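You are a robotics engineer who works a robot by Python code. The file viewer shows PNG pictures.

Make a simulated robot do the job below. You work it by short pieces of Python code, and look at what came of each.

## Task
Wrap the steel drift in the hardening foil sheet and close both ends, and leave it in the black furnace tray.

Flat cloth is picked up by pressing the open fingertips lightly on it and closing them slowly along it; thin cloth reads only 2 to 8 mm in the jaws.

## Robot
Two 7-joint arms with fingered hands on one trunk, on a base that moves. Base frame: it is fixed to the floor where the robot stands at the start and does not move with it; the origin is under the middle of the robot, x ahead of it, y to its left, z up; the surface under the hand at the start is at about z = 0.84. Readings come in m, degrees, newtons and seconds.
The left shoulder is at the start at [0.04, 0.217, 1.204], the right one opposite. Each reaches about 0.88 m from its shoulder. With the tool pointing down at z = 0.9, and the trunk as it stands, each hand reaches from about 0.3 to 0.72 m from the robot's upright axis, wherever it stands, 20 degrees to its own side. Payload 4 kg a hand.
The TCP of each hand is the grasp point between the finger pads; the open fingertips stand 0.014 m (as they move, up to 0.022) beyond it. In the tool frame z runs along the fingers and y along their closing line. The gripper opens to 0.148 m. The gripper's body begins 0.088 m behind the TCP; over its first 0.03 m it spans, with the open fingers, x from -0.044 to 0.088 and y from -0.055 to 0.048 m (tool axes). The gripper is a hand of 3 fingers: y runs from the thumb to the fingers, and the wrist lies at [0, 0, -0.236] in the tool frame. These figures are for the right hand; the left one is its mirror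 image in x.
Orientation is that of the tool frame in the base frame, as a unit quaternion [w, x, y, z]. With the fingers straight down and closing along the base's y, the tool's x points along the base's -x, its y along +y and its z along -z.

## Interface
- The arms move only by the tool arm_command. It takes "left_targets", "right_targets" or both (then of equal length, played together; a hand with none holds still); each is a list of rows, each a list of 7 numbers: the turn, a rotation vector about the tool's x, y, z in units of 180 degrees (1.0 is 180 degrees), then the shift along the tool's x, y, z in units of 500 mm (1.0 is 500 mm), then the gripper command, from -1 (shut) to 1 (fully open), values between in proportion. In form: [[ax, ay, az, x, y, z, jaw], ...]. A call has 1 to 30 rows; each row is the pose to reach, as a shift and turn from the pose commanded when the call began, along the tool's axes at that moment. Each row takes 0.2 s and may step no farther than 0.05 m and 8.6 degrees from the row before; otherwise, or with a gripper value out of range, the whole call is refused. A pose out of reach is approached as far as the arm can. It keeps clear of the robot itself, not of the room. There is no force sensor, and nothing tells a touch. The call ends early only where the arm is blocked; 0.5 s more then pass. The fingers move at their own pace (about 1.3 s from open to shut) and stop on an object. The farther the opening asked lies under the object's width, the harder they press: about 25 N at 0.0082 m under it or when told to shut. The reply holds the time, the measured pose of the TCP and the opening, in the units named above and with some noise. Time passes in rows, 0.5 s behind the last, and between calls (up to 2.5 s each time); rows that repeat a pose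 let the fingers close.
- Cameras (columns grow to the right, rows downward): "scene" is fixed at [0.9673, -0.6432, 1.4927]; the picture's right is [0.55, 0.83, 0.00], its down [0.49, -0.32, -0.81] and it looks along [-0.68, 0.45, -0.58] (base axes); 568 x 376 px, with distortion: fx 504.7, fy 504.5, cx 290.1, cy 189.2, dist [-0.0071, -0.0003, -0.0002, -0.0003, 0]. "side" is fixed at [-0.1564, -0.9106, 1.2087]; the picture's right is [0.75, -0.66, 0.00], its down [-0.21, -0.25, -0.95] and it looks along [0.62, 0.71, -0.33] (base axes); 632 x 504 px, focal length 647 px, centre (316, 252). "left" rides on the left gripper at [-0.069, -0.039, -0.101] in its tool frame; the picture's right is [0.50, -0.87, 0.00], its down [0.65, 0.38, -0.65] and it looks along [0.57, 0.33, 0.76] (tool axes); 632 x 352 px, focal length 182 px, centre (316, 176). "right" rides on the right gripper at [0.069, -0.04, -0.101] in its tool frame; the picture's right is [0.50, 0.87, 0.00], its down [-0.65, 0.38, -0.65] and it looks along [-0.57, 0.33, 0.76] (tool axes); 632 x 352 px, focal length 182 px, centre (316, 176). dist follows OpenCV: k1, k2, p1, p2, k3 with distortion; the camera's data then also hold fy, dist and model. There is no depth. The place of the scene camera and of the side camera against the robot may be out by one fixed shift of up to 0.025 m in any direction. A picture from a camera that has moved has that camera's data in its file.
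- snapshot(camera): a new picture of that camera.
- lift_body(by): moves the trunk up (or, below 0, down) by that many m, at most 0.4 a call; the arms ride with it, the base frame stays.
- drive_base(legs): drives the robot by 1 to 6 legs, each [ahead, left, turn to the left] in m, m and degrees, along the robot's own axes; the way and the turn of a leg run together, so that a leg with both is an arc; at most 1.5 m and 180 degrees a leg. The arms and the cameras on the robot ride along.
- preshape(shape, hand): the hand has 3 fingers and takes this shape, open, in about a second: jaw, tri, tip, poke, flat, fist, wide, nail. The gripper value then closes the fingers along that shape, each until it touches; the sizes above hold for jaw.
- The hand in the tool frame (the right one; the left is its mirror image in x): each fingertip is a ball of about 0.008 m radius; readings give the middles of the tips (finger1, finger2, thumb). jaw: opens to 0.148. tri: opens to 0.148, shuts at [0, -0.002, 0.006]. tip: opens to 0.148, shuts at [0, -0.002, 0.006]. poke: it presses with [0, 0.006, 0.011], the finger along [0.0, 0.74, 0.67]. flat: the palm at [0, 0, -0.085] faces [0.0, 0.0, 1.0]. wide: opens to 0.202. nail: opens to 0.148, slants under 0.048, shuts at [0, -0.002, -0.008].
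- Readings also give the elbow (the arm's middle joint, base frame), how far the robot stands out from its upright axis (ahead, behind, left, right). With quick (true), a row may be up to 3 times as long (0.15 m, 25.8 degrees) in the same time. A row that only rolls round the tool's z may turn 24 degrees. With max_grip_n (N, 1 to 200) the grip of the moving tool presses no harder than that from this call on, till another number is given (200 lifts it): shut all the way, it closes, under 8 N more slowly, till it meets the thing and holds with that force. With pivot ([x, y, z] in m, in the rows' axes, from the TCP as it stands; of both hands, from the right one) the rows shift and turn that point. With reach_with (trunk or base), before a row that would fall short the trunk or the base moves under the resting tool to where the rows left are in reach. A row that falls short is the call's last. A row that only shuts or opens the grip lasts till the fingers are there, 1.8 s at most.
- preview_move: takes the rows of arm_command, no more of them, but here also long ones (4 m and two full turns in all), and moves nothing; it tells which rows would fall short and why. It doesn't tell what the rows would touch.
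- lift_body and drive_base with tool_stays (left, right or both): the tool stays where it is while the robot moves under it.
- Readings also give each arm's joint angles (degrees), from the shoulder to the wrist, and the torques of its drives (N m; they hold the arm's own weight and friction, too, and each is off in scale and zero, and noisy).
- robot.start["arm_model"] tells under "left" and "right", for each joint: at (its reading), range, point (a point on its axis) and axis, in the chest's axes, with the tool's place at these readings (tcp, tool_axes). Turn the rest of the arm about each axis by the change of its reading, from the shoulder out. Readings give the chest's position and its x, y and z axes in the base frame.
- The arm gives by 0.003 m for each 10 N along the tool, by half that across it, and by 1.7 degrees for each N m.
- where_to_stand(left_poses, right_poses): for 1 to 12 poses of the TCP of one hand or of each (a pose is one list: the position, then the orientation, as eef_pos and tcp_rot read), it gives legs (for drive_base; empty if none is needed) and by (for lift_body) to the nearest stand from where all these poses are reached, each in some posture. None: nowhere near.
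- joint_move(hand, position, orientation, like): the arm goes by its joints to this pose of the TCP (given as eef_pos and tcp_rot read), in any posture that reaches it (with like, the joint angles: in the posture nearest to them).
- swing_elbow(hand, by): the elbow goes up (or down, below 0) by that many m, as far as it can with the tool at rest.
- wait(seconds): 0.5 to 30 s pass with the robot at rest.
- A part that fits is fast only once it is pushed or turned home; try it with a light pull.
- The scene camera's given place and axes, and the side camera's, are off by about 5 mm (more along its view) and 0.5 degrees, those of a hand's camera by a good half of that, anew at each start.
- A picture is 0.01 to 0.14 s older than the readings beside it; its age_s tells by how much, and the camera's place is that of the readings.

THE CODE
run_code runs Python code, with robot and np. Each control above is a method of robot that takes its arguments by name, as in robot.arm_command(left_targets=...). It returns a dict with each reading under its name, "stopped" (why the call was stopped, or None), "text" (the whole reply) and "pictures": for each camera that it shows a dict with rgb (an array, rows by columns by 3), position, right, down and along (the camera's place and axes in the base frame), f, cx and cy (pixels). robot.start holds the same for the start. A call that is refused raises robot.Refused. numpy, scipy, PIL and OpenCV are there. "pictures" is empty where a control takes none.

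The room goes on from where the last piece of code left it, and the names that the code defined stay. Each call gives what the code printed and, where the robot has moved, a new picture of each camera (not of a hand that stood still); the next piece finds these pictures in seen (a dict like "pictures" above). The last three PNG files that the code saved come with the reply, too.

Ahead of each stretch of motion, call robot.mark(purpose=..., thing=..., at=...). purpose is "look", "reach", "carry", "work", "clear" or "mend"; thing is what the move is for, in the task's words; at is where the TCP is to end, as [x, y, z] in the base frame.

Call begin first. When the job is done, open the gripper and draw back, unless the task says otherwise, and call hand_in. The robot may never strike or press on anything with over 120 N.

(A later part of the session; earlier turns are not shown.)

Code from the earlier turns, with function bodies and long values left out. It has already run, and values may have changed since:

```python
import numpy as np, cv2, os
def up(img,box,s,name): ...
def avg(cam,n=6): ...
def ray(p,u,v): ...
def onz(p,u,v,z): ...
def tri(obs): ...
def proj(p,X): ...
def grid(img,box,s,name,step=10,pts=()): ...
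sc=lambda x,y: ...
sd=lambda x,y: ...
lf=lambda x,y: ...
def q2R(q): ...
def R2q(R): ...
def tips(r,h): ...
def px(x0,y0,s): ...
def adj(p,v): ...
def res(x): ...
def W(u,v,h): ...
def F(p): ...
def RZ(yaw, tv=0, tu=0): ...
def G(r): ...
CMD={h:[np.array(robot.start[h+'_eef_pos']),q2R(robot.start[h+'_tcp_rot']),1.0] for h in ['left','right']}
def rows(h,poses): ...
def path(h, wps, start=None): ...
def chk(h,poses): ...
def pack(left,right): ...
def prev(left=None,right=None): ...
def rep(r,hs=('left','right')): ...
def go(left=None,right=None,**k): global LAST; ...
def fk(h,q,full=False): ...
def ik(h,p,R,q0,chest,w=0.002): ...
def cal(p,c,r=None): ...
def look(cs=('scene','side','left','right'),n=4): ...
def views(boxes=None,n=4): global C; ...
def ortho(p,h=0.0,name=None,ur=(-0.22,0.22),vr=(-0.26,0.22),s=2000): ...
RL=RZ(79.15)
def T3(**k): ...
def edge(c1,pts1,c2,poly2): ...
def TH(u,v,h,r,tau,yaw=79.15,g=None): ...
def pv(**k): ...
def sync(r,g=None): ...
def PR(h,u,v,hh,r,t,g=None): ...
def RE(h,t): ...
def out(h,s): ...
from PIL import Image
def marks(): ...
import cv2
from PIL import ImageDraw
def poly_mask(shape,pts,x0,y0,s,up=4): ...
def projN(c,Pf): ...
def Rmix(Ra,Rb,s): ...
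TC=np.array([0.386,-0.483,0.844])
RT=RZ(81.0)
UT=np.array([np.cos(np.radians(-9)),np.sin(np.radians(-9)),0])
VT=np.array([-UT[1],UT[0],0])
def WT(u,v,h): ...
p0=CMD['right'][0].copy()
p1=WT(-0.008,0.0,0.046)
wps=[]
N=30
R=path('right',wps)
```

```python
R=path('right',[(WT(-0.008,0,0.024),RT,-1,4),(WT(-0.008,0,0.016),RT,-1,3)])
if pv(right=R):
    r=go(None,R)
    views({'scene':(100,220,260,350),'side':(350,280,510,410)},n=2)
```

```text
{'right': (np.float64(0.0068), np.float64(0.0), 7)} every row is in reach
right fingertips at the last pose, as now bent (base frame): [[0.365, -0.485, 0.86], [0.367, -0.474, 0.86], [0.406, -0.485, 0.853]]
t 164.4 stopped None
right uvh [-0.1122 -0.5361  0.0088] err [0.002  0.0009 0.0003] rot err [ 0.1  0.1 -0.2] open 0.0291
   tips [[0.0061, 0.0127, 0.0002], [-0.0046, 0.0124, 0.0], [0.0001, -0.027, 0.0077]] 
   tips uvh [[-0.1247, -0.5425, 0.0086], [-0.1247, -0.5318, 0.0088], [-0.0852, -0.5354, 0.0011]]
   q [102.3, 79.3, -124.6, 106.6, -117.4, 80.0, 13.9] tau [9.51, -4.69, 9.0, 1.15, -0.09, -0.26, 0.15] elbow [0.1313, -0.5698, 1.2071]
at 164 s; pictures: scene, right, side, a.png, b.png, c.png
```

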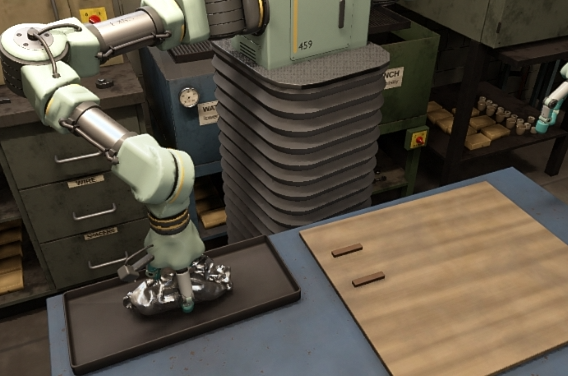

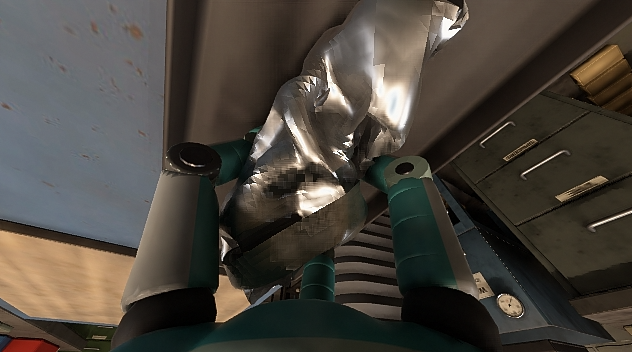

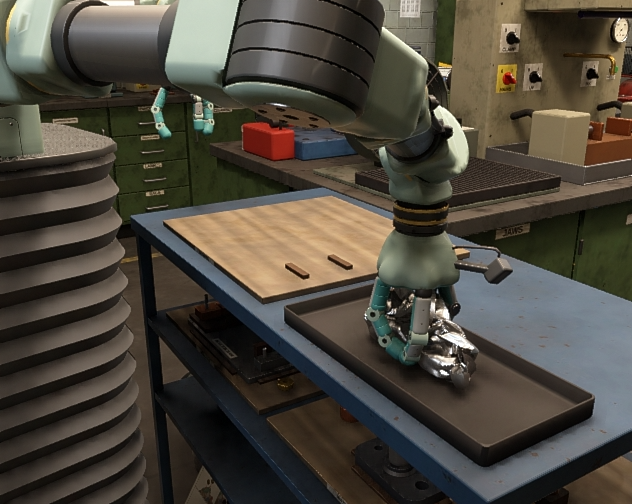

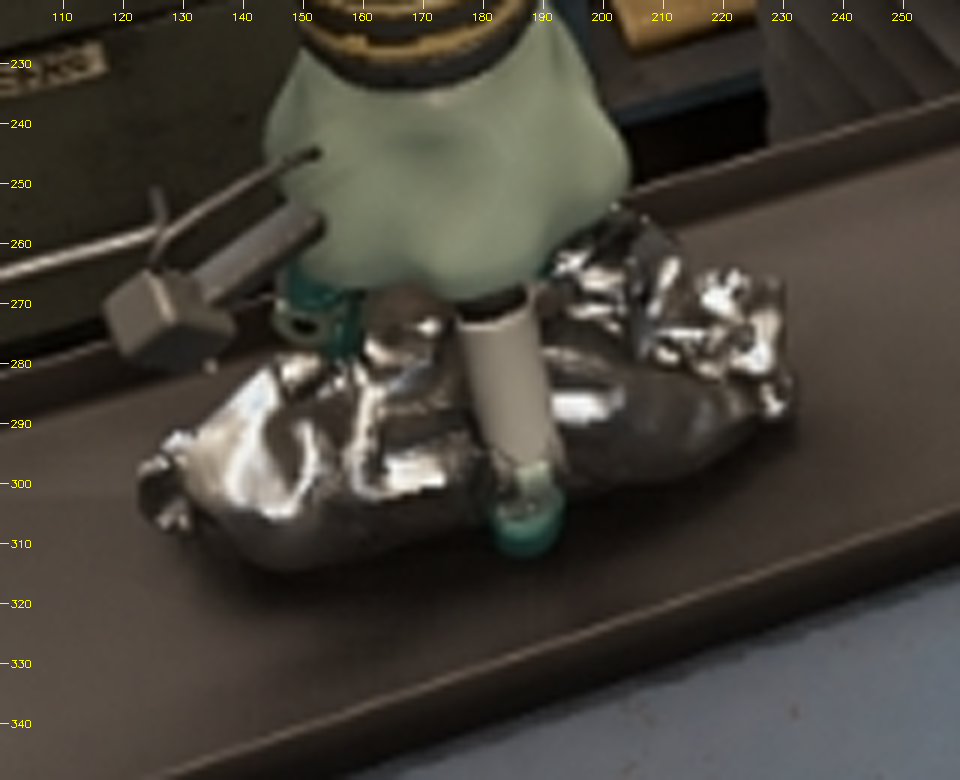

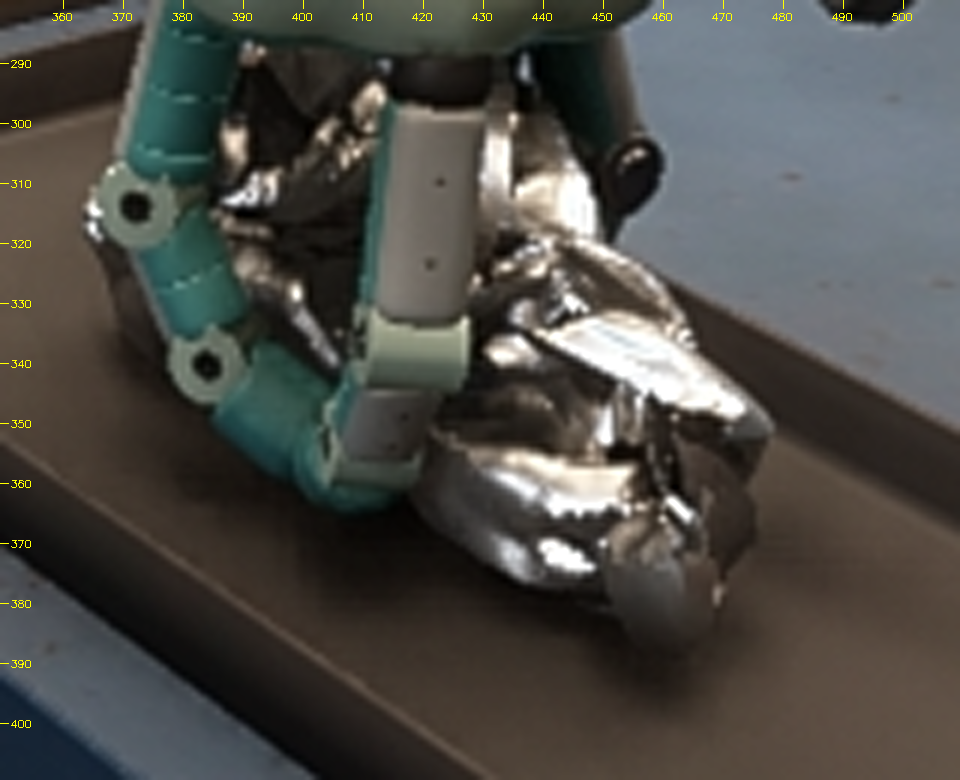

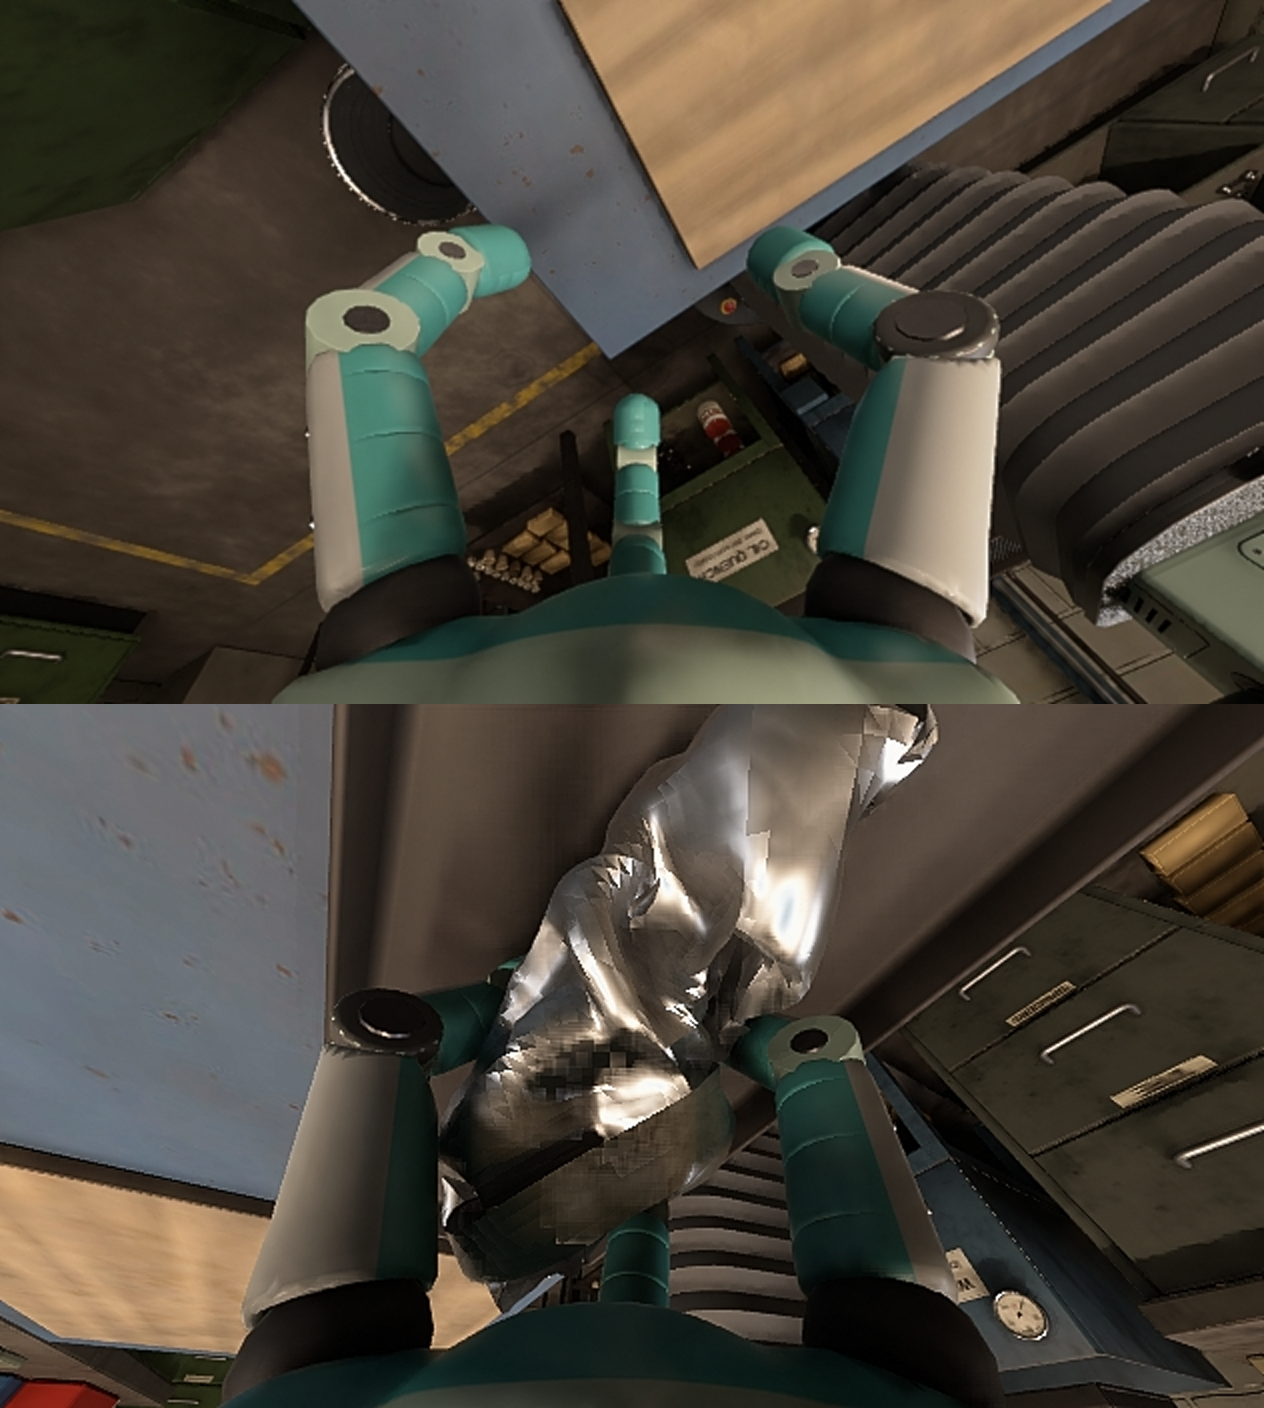

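```python
R=path('right',[(WT(-0.008,0,0.016),RT,G(0.033),1),(WT(-0.011,0,0.017),RT,G(0.042),3),(WT(-0.014,0,0.019),RT,G(0.062),4),(WT(-0.014,0,0.07),RT,G(0.064),6),(WT(-0.010,0,0.135),RT,G(0.064),5)])
if pv(right=R):
    robot.mark(purpose='clear',thing='wrapped steel drift',at=WT(-0.010,0,0.135).tolist())
    r=go(None,R)
    C=look(n=4)
    grid(C['scene']['rgb'],(110,235,250,335),8,'a.png',10)
    grid(C['side']['rgb'],(350,265,500,400),8,'b.png',10)
    Image.fromarray(C['right']['rgb']).crop((220,0,420,200)).resize((1200,1200),Image.LANCZOS).save('c.png')
```

```text
{'right': (np.float64(0.0148), np.float64(0.0), 19)} every row is in reach
right fingertips at the last pose, as now bent (base frame): [[0.363, -0.485, 0.979], [0.365, -0.474, 0.979], [0.404, -0.485, 0.972]]
t 171.2 stopped None
right uvh [-0.1132 -0.5369  0.1277] err [0.0028 0.     0.0002] rot err [ 0.   0.  -0.1] open 0.1121
   tips [[0.0554, 0.0318, 0.0054], [-0.0553, 0.0317, 0.0059], [-0.0002, -0.0645, 0.0058]] 
   tips uvh [[-0.1433, -0.5932, 0.1223], [-0.1466, -0.4826, 0.1218], [-0.0488, -0.5347, 0.1219]]
   q [115.9, 82.9, -116.2, 109.9, -121.5, 107.0, 1.3] tau [6.43, -8.24, 6.74, 0.21, -0.01, -0.13, 0.17] elbow [0.1105, -0.5769, 1.2242]
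at 171 s; pictures: scene, right, side, a.png, b.png, c.png
```

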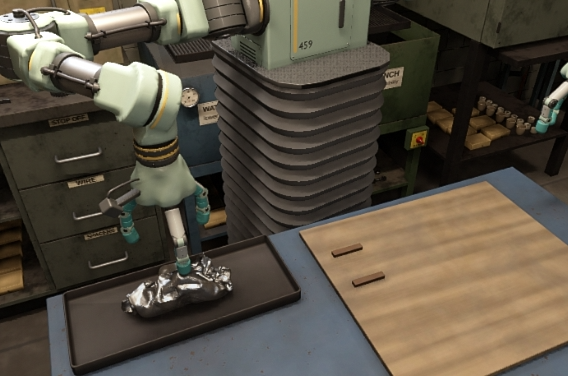

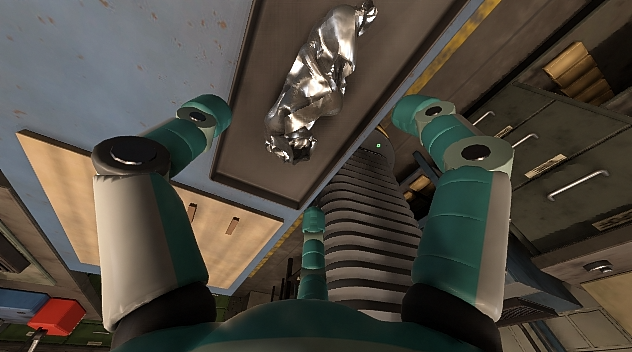

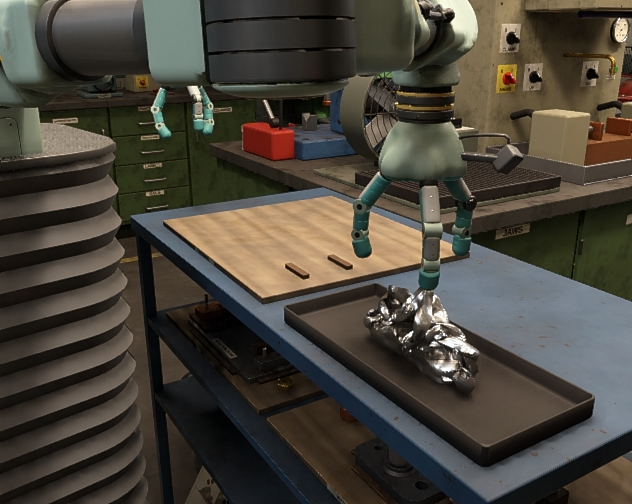

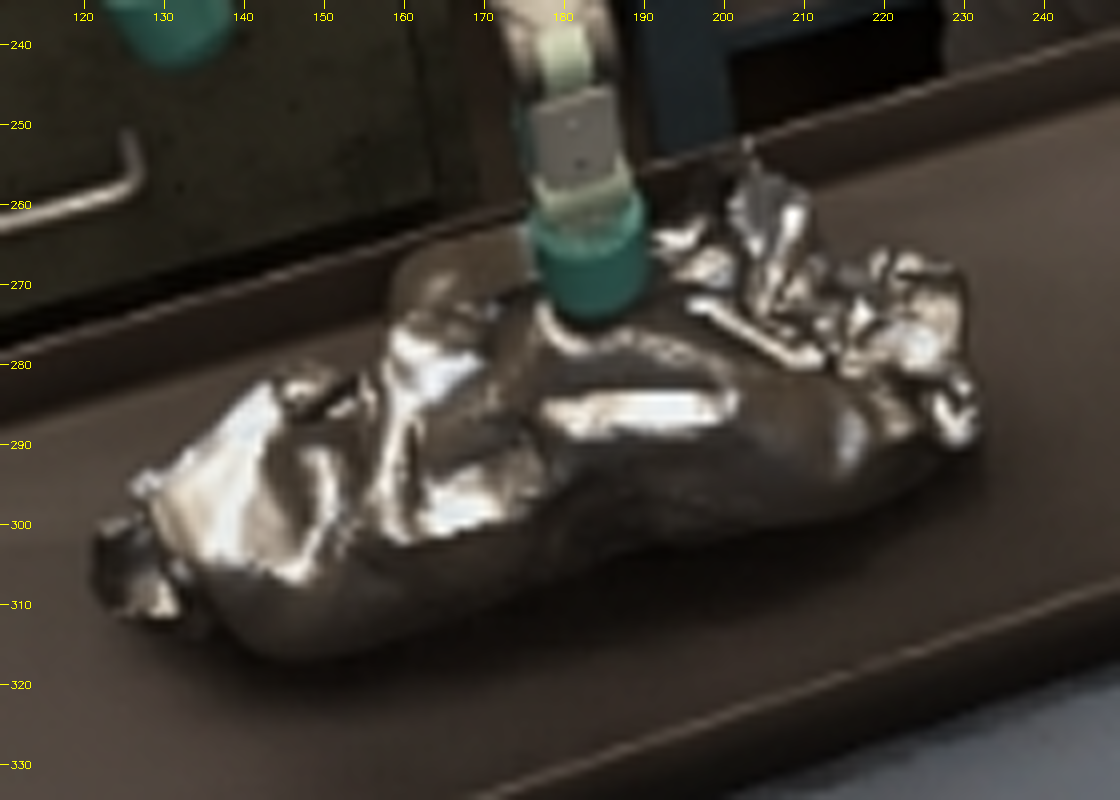

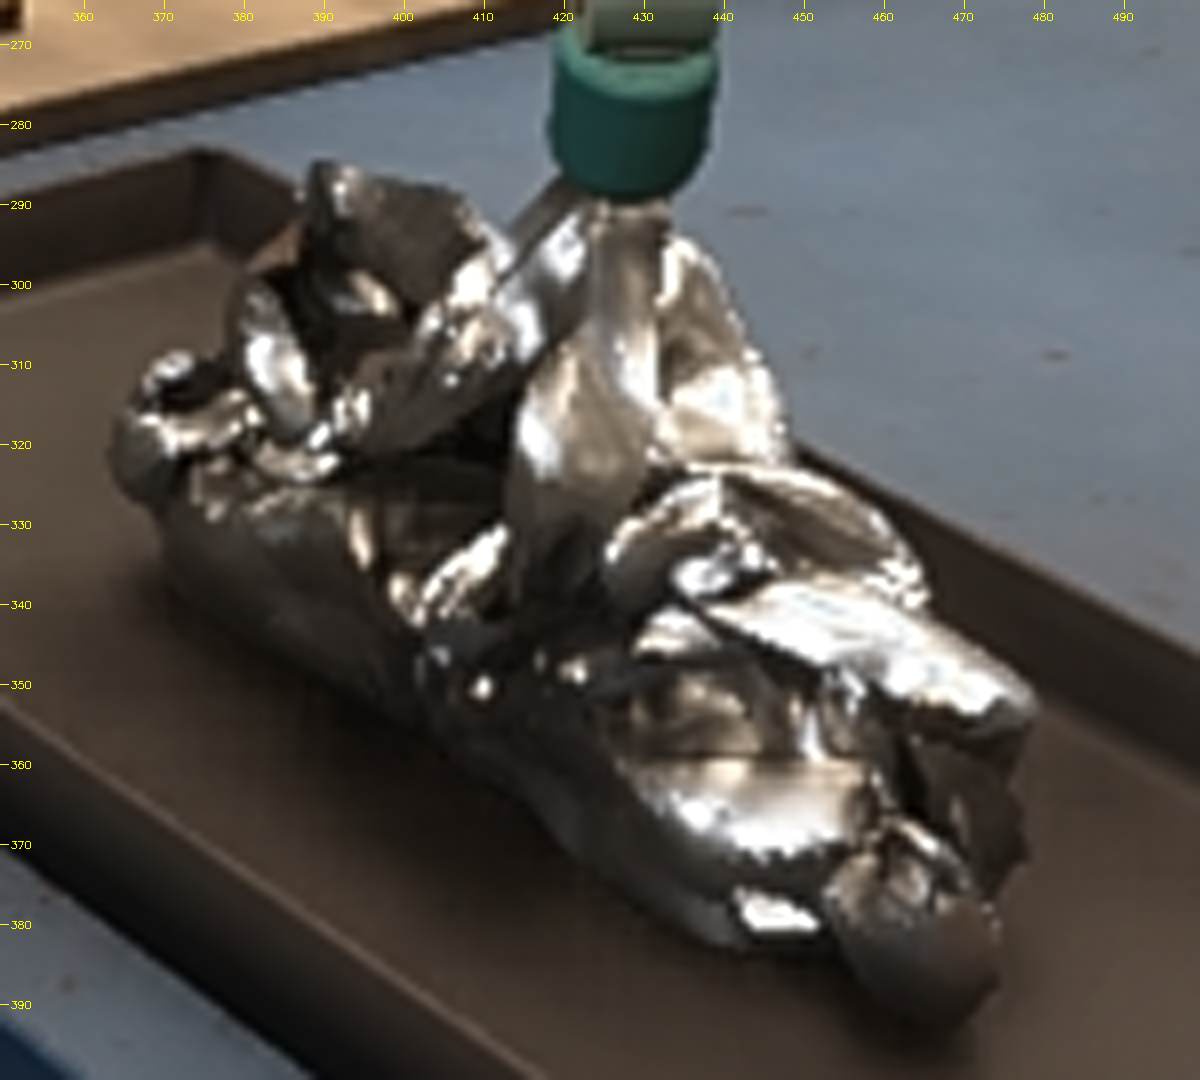

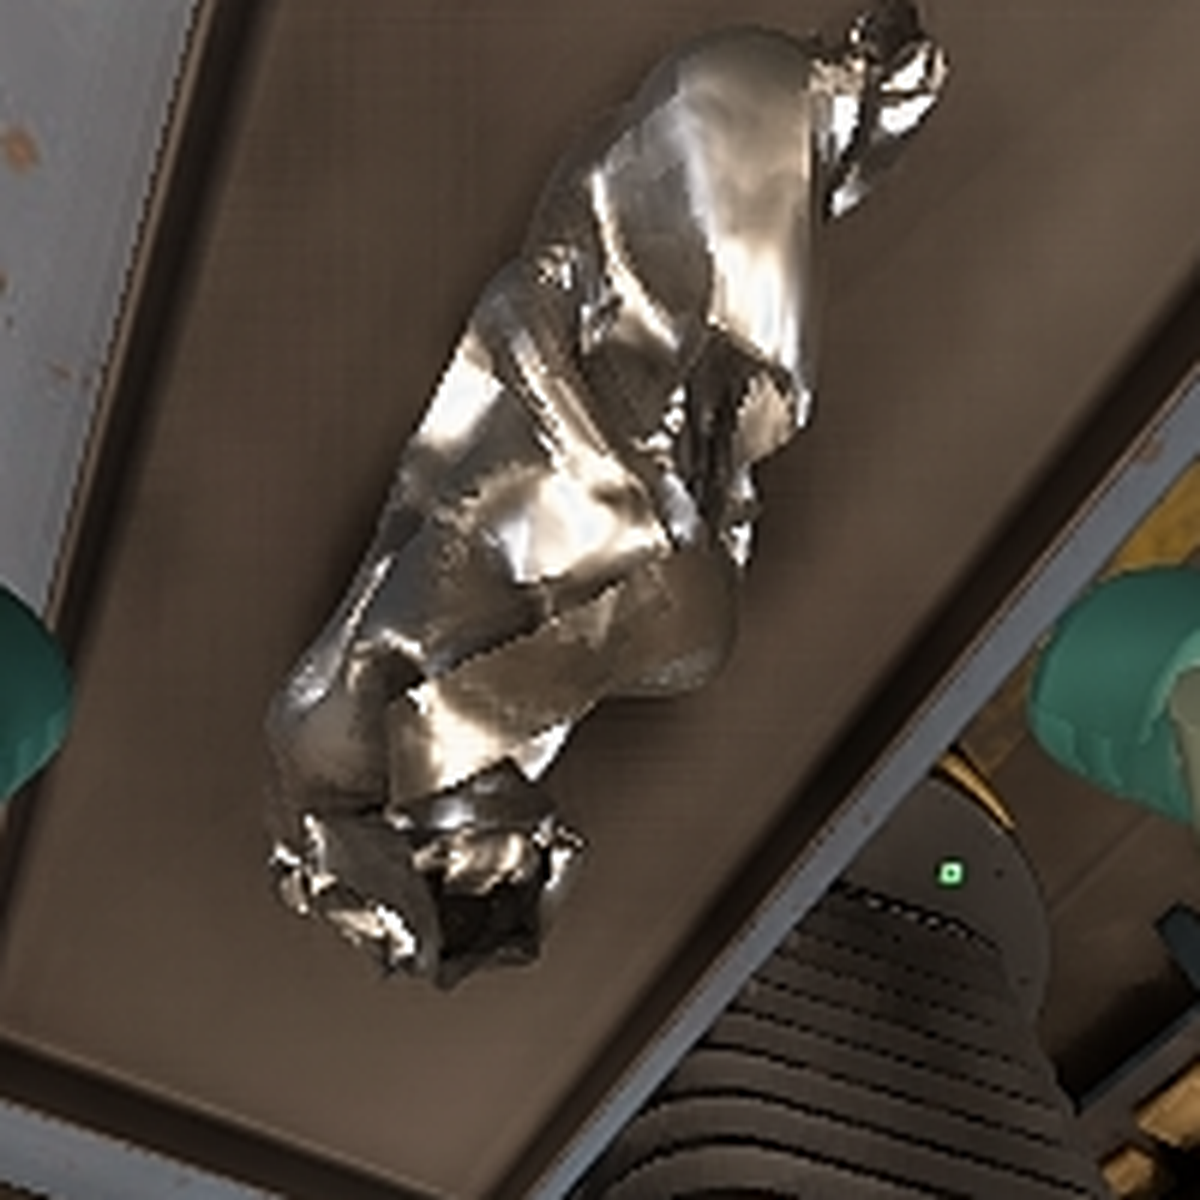

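```python
C=look(n=8)
def overlay(c,box,s,name,gam=0.6,draw=True):
    img=(255*(C[c]['rgb']/255.)**gam).astype(np.uint8)
    im=Image.fromarray(img).crop(box).resize(((box[2]-box[0])*s,(box[3]-box[1])*s),Image.LANCZOS)
    d=ImageDraw.Draw(im)
    if draw:
      for v in (-0.071,0.005,0.080):
        pts=[]
        for a in np.radians(np.arange(22.5,383,45)):
            q=proj(C[c],WT(0.002+0.0157*np.cos(a),v,0.016+0.0157*np.sin(a))); pts.append(((q[0]+0.5-box[0])*s,(q[1]+0.5-box[1])*s))
        d.line(pts,fill=(255,0,0),width=1)
    im.save(name)
overlay('scene',(110,240,245,330),9,'a.png')
overlay('side',(355,275,490,400),9,'b.png')
overlay('right',(250,0,390,175),7,'c.png')
```

```text
at 171 s; pictures: a.png, b.png, c.png
```

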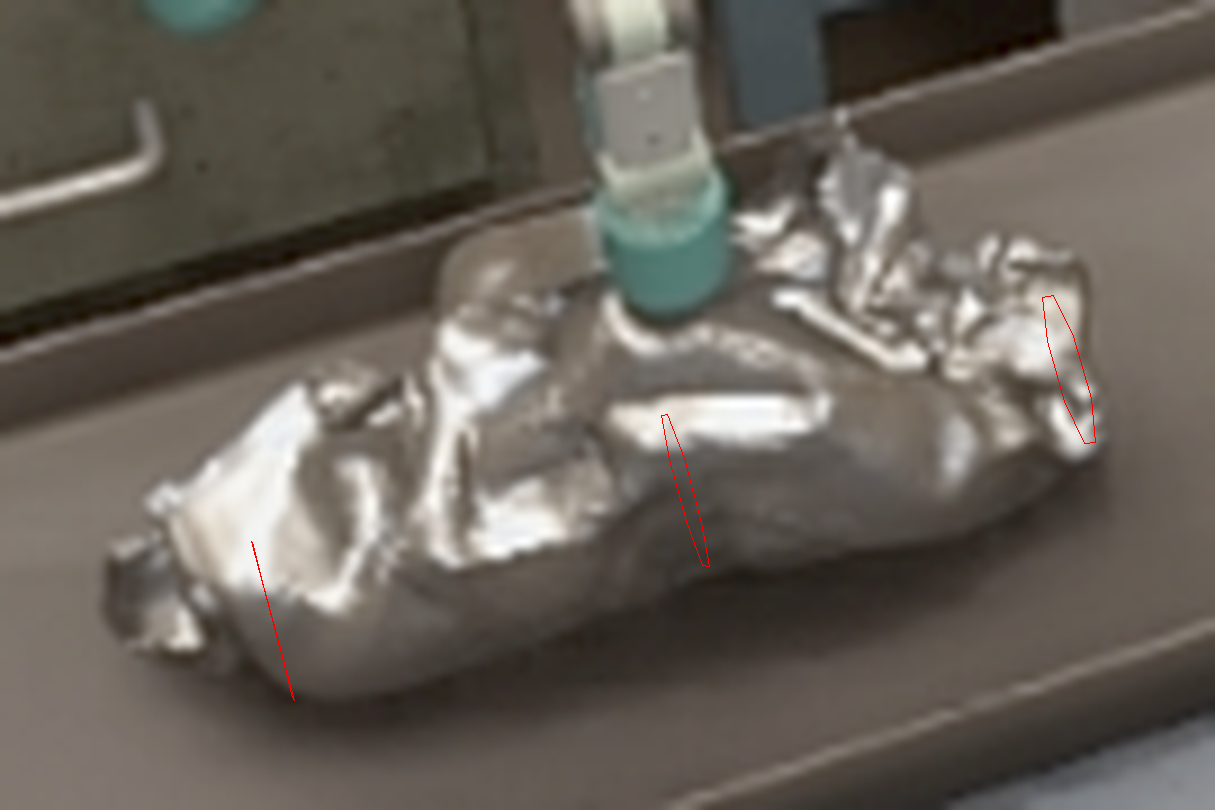

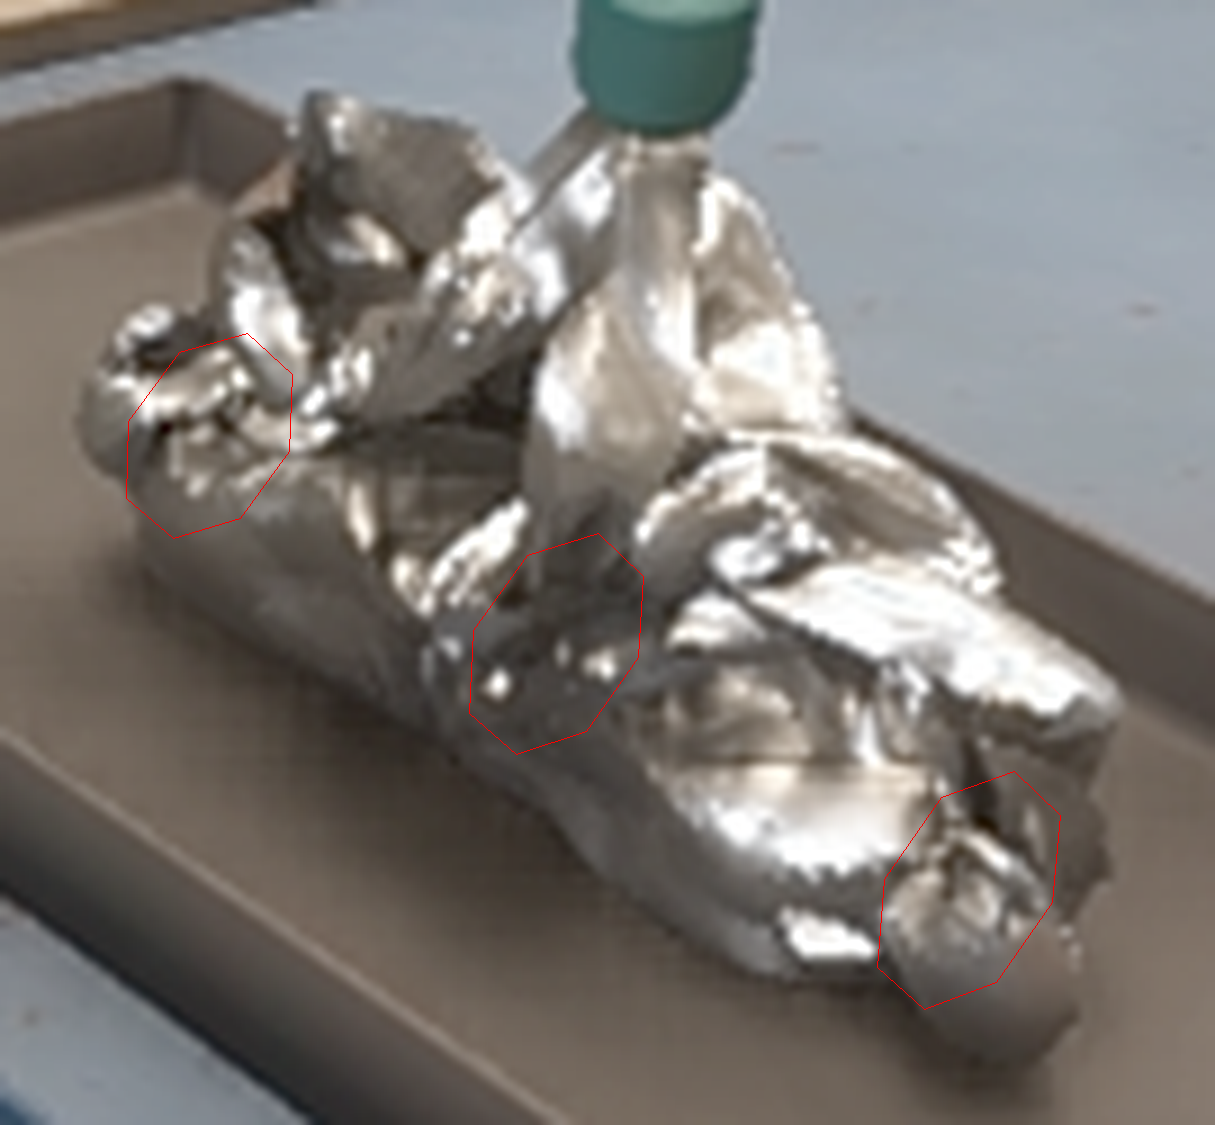

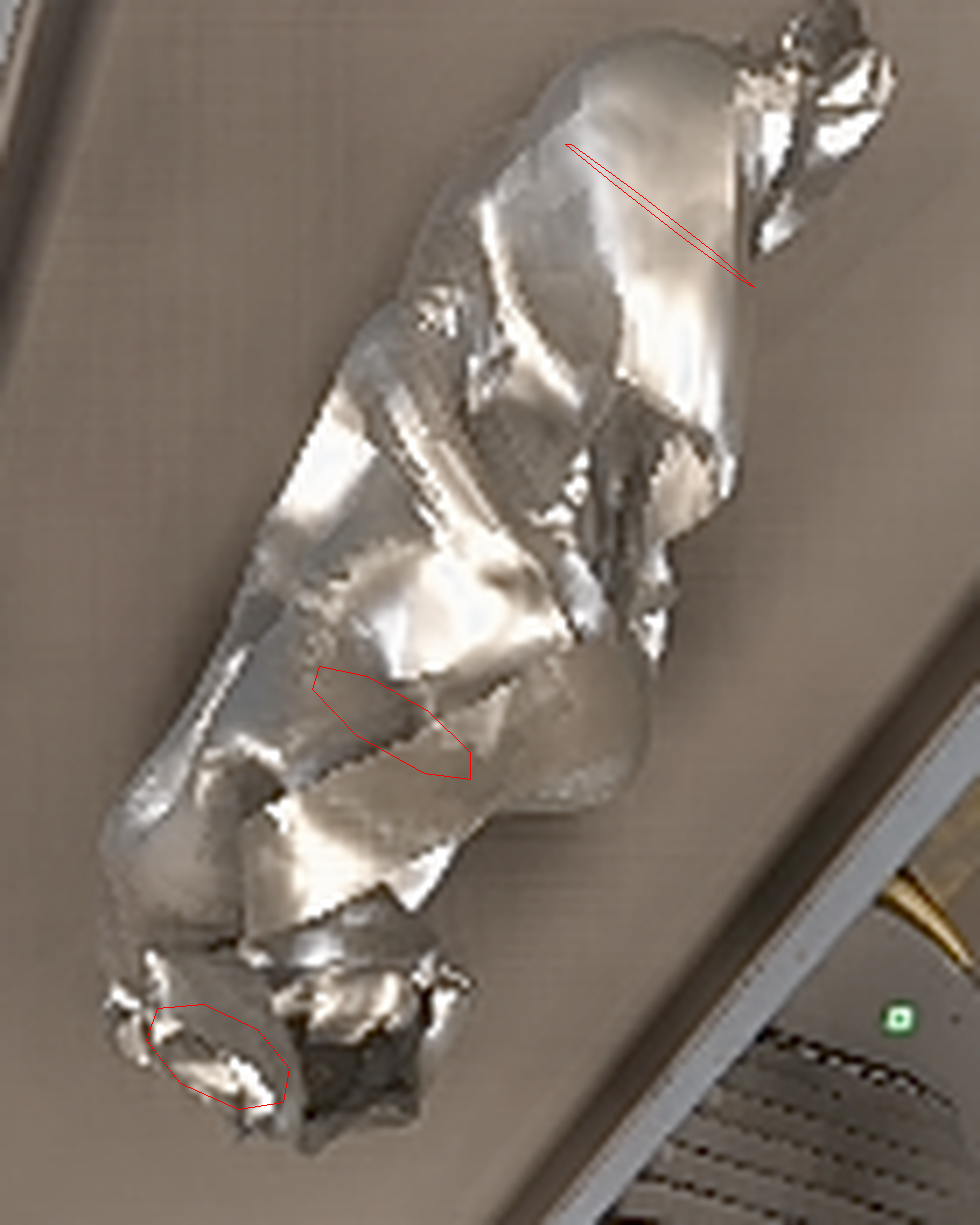

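```python
sil={}
sil['scene']=poly_mask((376,568),[(105,550),(150,530),(150,495),(200,470),(300,380),(345,368),(430,385),(440,270),(480,232),(600,205),(730,190),(790,160),(840,115),(905,170),(920,250),(1000,238),(1085,260),(1092,370),(1108,440),(1050,475),(940,530),(720,570),(540,635),(340,700),(280,690),(220,665),(130,650),(103,600)],110,240,9)
sil['side']=poly_mask((504,632),[(80,400),(125,320),(165,305),(210,310),(215,230),(290,160),(305,92),(350,95),(460,125),(520,180),(590,100),(680,110),(715,175),(770,230),(835,370),(845,430),(930,470),(1000,570),(1120,690),(1100,800),(1112,870),(1075,930),(1078,1020),(1020,1068),(950,1050),(880,985),(760,975),(620,890),(540,800),(400,710),(220,625),(140,560),(135,490),(95,460)],355,275,9)
sil['right']=poly_mask((352,632),[(650,30),(735,55),(785,40),(810,0),(860,0),(897,75),(875,145),(770,255),(745,270),(738,490),(675,545),(662,655),(648,720),(615,795),(560,812),(495,815),(450,880),(415,910),(440,955),(472,990),(425,1060),(418,1120),(305,1155),(245,1135),(120,1060),(105,990),(102,840),(200,700),(265,530),(355,335),(400,300),(440,190),(540,100),(580,55)],250,0,7)
def hull(sil,C,vlist):
    us=np.arange(-0.08,0.08,0.002); vs=np.arange(-0.13,0.13,0.002); hs=np.arange(0.001,0.13,0.002)
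    UU,VV,HH=np.meshgrid(us,vs,hs,indexing='ij')
    Pf=(TC+UU[...,None]*UT+VV[...,None]*VT+HH[...,None]*np.array([0,0,1.])).reshape(-1,3)
    occ=np.ones(len(Pf),bool)
    for c in sil:
        x,y=projN(C[c],Pf)
        m=cv2.dilate(sil[c].astype(np.uint8),np.ones((7,7),np.uint8))>0
        xi=((x+0.5)*4).astype(int); yi=((y+0.5)*4).astype(int)
        ins=(xi>=0)&(xi<m.shape[1])&(yi>=0)&(yi<m.shape[0])
        ok=np.ones(len(Pf),bool); ok[ins]=m[yi[ins],xi[ins]]
        occ&=ok
    occ=occ.reshape(UU.shape); tiles=[]
    for v in vlist:
        j=np.argmin(abs(vs-v)); t=(255-occ[:,j,::-1].T*160).astype(np.uint8)
        t=Image.fromarray(t).resize((len(us)*4,len(hs)*4),Image.NEAREST).convert('RGB'); d=ImageDraw.Draw(t)
        for u in np.arange(-0.08,0.08,0.02):
            x=(u+0.08)*2000; d.line([(x,0),(x,260)],fill=(200,200,255)); d.text((x+1,0),'%d'%round(u*100),fill='blue')
        for h in np.arange(0,0.13,0.02):
            y=260-h*2000; d.line([(0,y),(320,y)],fill=(200,200,255)); d.text((0,y-10),'%d'%round(h*100),fill='blue')
        d.ellipse([160-29,260-32-29,160+29,260-32+29],outline='red'); d.text((250,20),'v=%.3f'%v,fill='red')
        tiles.append(t)
    im=Image.new('RGB',(325*4,265*3),'black')
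    for i,t in enumerate(tiles): im.paste(t,((i%4)*325,(i//4)*265))
    im.save('a.png')
    t=(255-occ.any(0)[:,::-1].T*160).astype(np.uint8)
    t=Image.fromarray(t).resize((len(vs)*8,len(hs)*8),Image.NEAREST).convert('RGB'); d=ImageDraw.Draw(t)
    for v in np.arange(-0.12,0.13,0.02):
        x=(v+0.13)*4000; d.line([(x,0),(x,520)],fill=(200,200,255)); d.text((x+1,0),'%d'%round(v*100),fill='blue')
    for h in np.arange(0,0.13,0.02):
        y=520-h*4000; d.line([(0,y),(1040,y)],fill=(200,200,255)); d.text((0,y-10),'%d'%round(h*100),fill='blue')
    t.save('b.png')
hull(sil,C,[-0.095,-0.085,-0.075,-0.06,-0.04,-0.02,0,0.02,0.04,0.06,0.07,0.08])
```

```text
at 171 s; pictures: a.png, b.png
```

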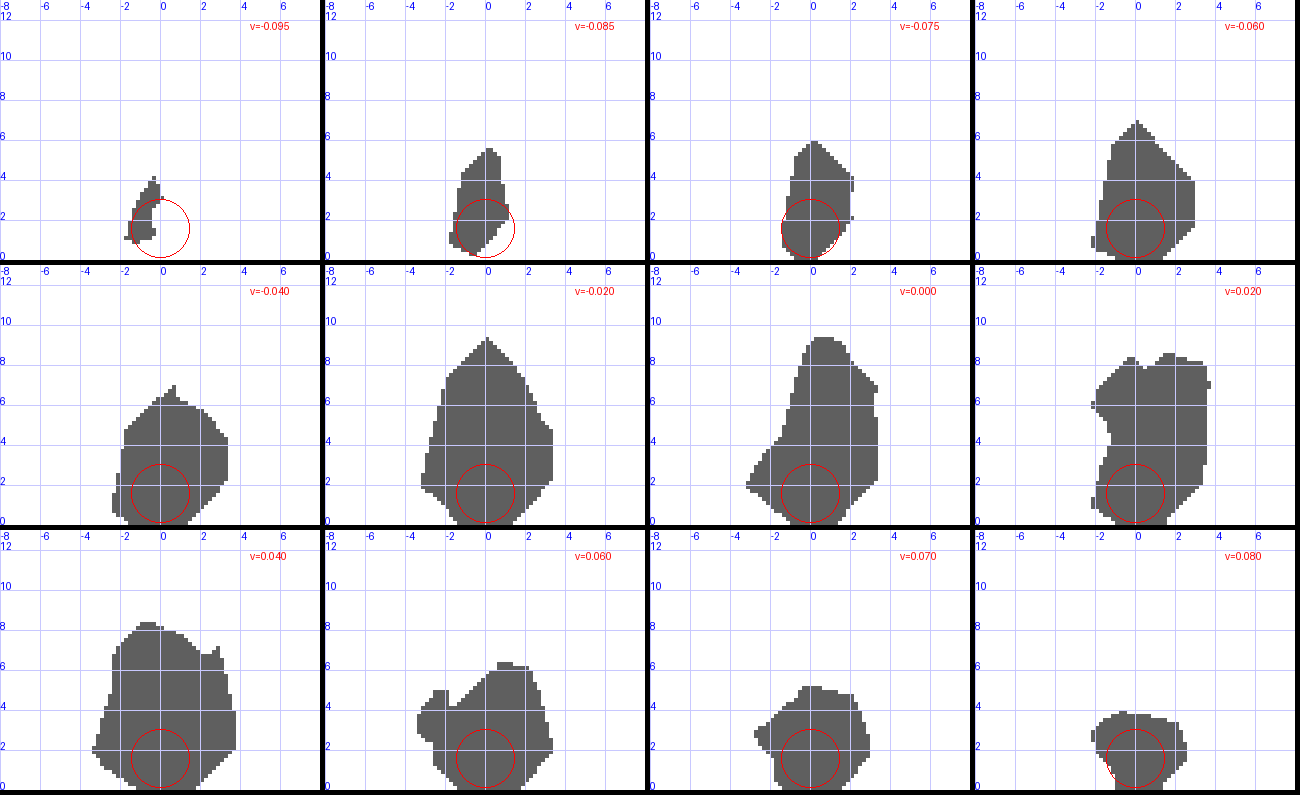

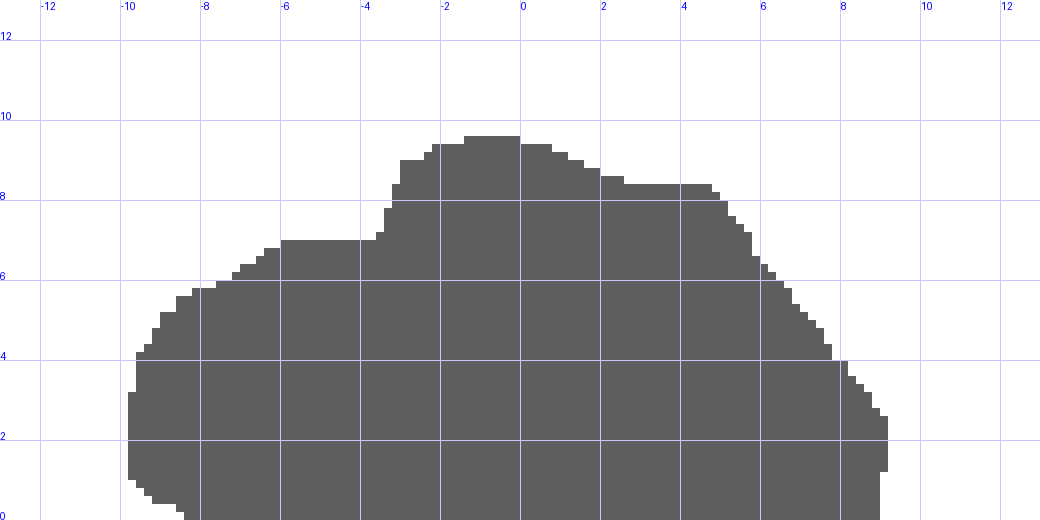

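```python
rr=0.022; g2=G(rr)
def PP(u,v,h,n,g=None): return (WT(u+rr/2,v,h+0.006),RT,g2 if g is None else g,n)
R=path('right',[PP(0.028,0.006,0.112,5),PP(0.034,0.006,0.088,3),PP(0.012,0.006,0.076,4),PP(-0.004,0.006,0.060,3),PP(-0.011,0.006,0.043,3),PP(-0.011,0.006,0.043,1),PP(-0.011,0.008,0.075,5),PP(-0.006,0.035,0.102,4)])
if pv(right=R):
    robot.mark(purpose='work',thing='hardening foil sheet',at=WT(0,0.006,0.049).tolist())
    r=go(None,R)
    C=look(n=4)
    overlay('scene',(110,240,245,330),9,'a.png',0.7)
    overlay('side',(355,275,490,400),9,'b.png',0.7)
    overlay('right',(220,0,420,175),6,'c.png',0.7)
```

```text
{'right': (np.float64(0.0142), np.float64(0.0), 28)} every row is in reach
right fingertips at the last pose, as now bent (base frame): [[0.357, -0.498, 0.946], [0.374, -0.389, 0.946], [0.461, -0.459, 0.946]]
t 177.4 stopped None
right uvh [-0.1004 -0.5017  0.0988] err [ 0.0017 -0.0001 -0.0017] rot err [ 0.   0.  -0.1] open 0.028
   tips [[0.0186, 0.0114, 0.0069], [-0.0192, 0.0105, 0.0067], [-0.0005, -0.0218, 0.006]] 
   tips uvh [[-0.1112, -0.5207, 0.0919], [-0.1115, -0.4829, 0.0921], [-0.0786, -0.5006, 0.0928]]
   q [110.8, 77.7, -116.6, 110.5, -118.7, 99.0, 10.5] tau [8.72, -6.45, 7.2, 0.83, 0.01, 0.03, 0.16] elbow [0.1419, -0.569, 1.2265]
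at 177 s; pictures: scene, right, side, a.png, b.png, c.png
```

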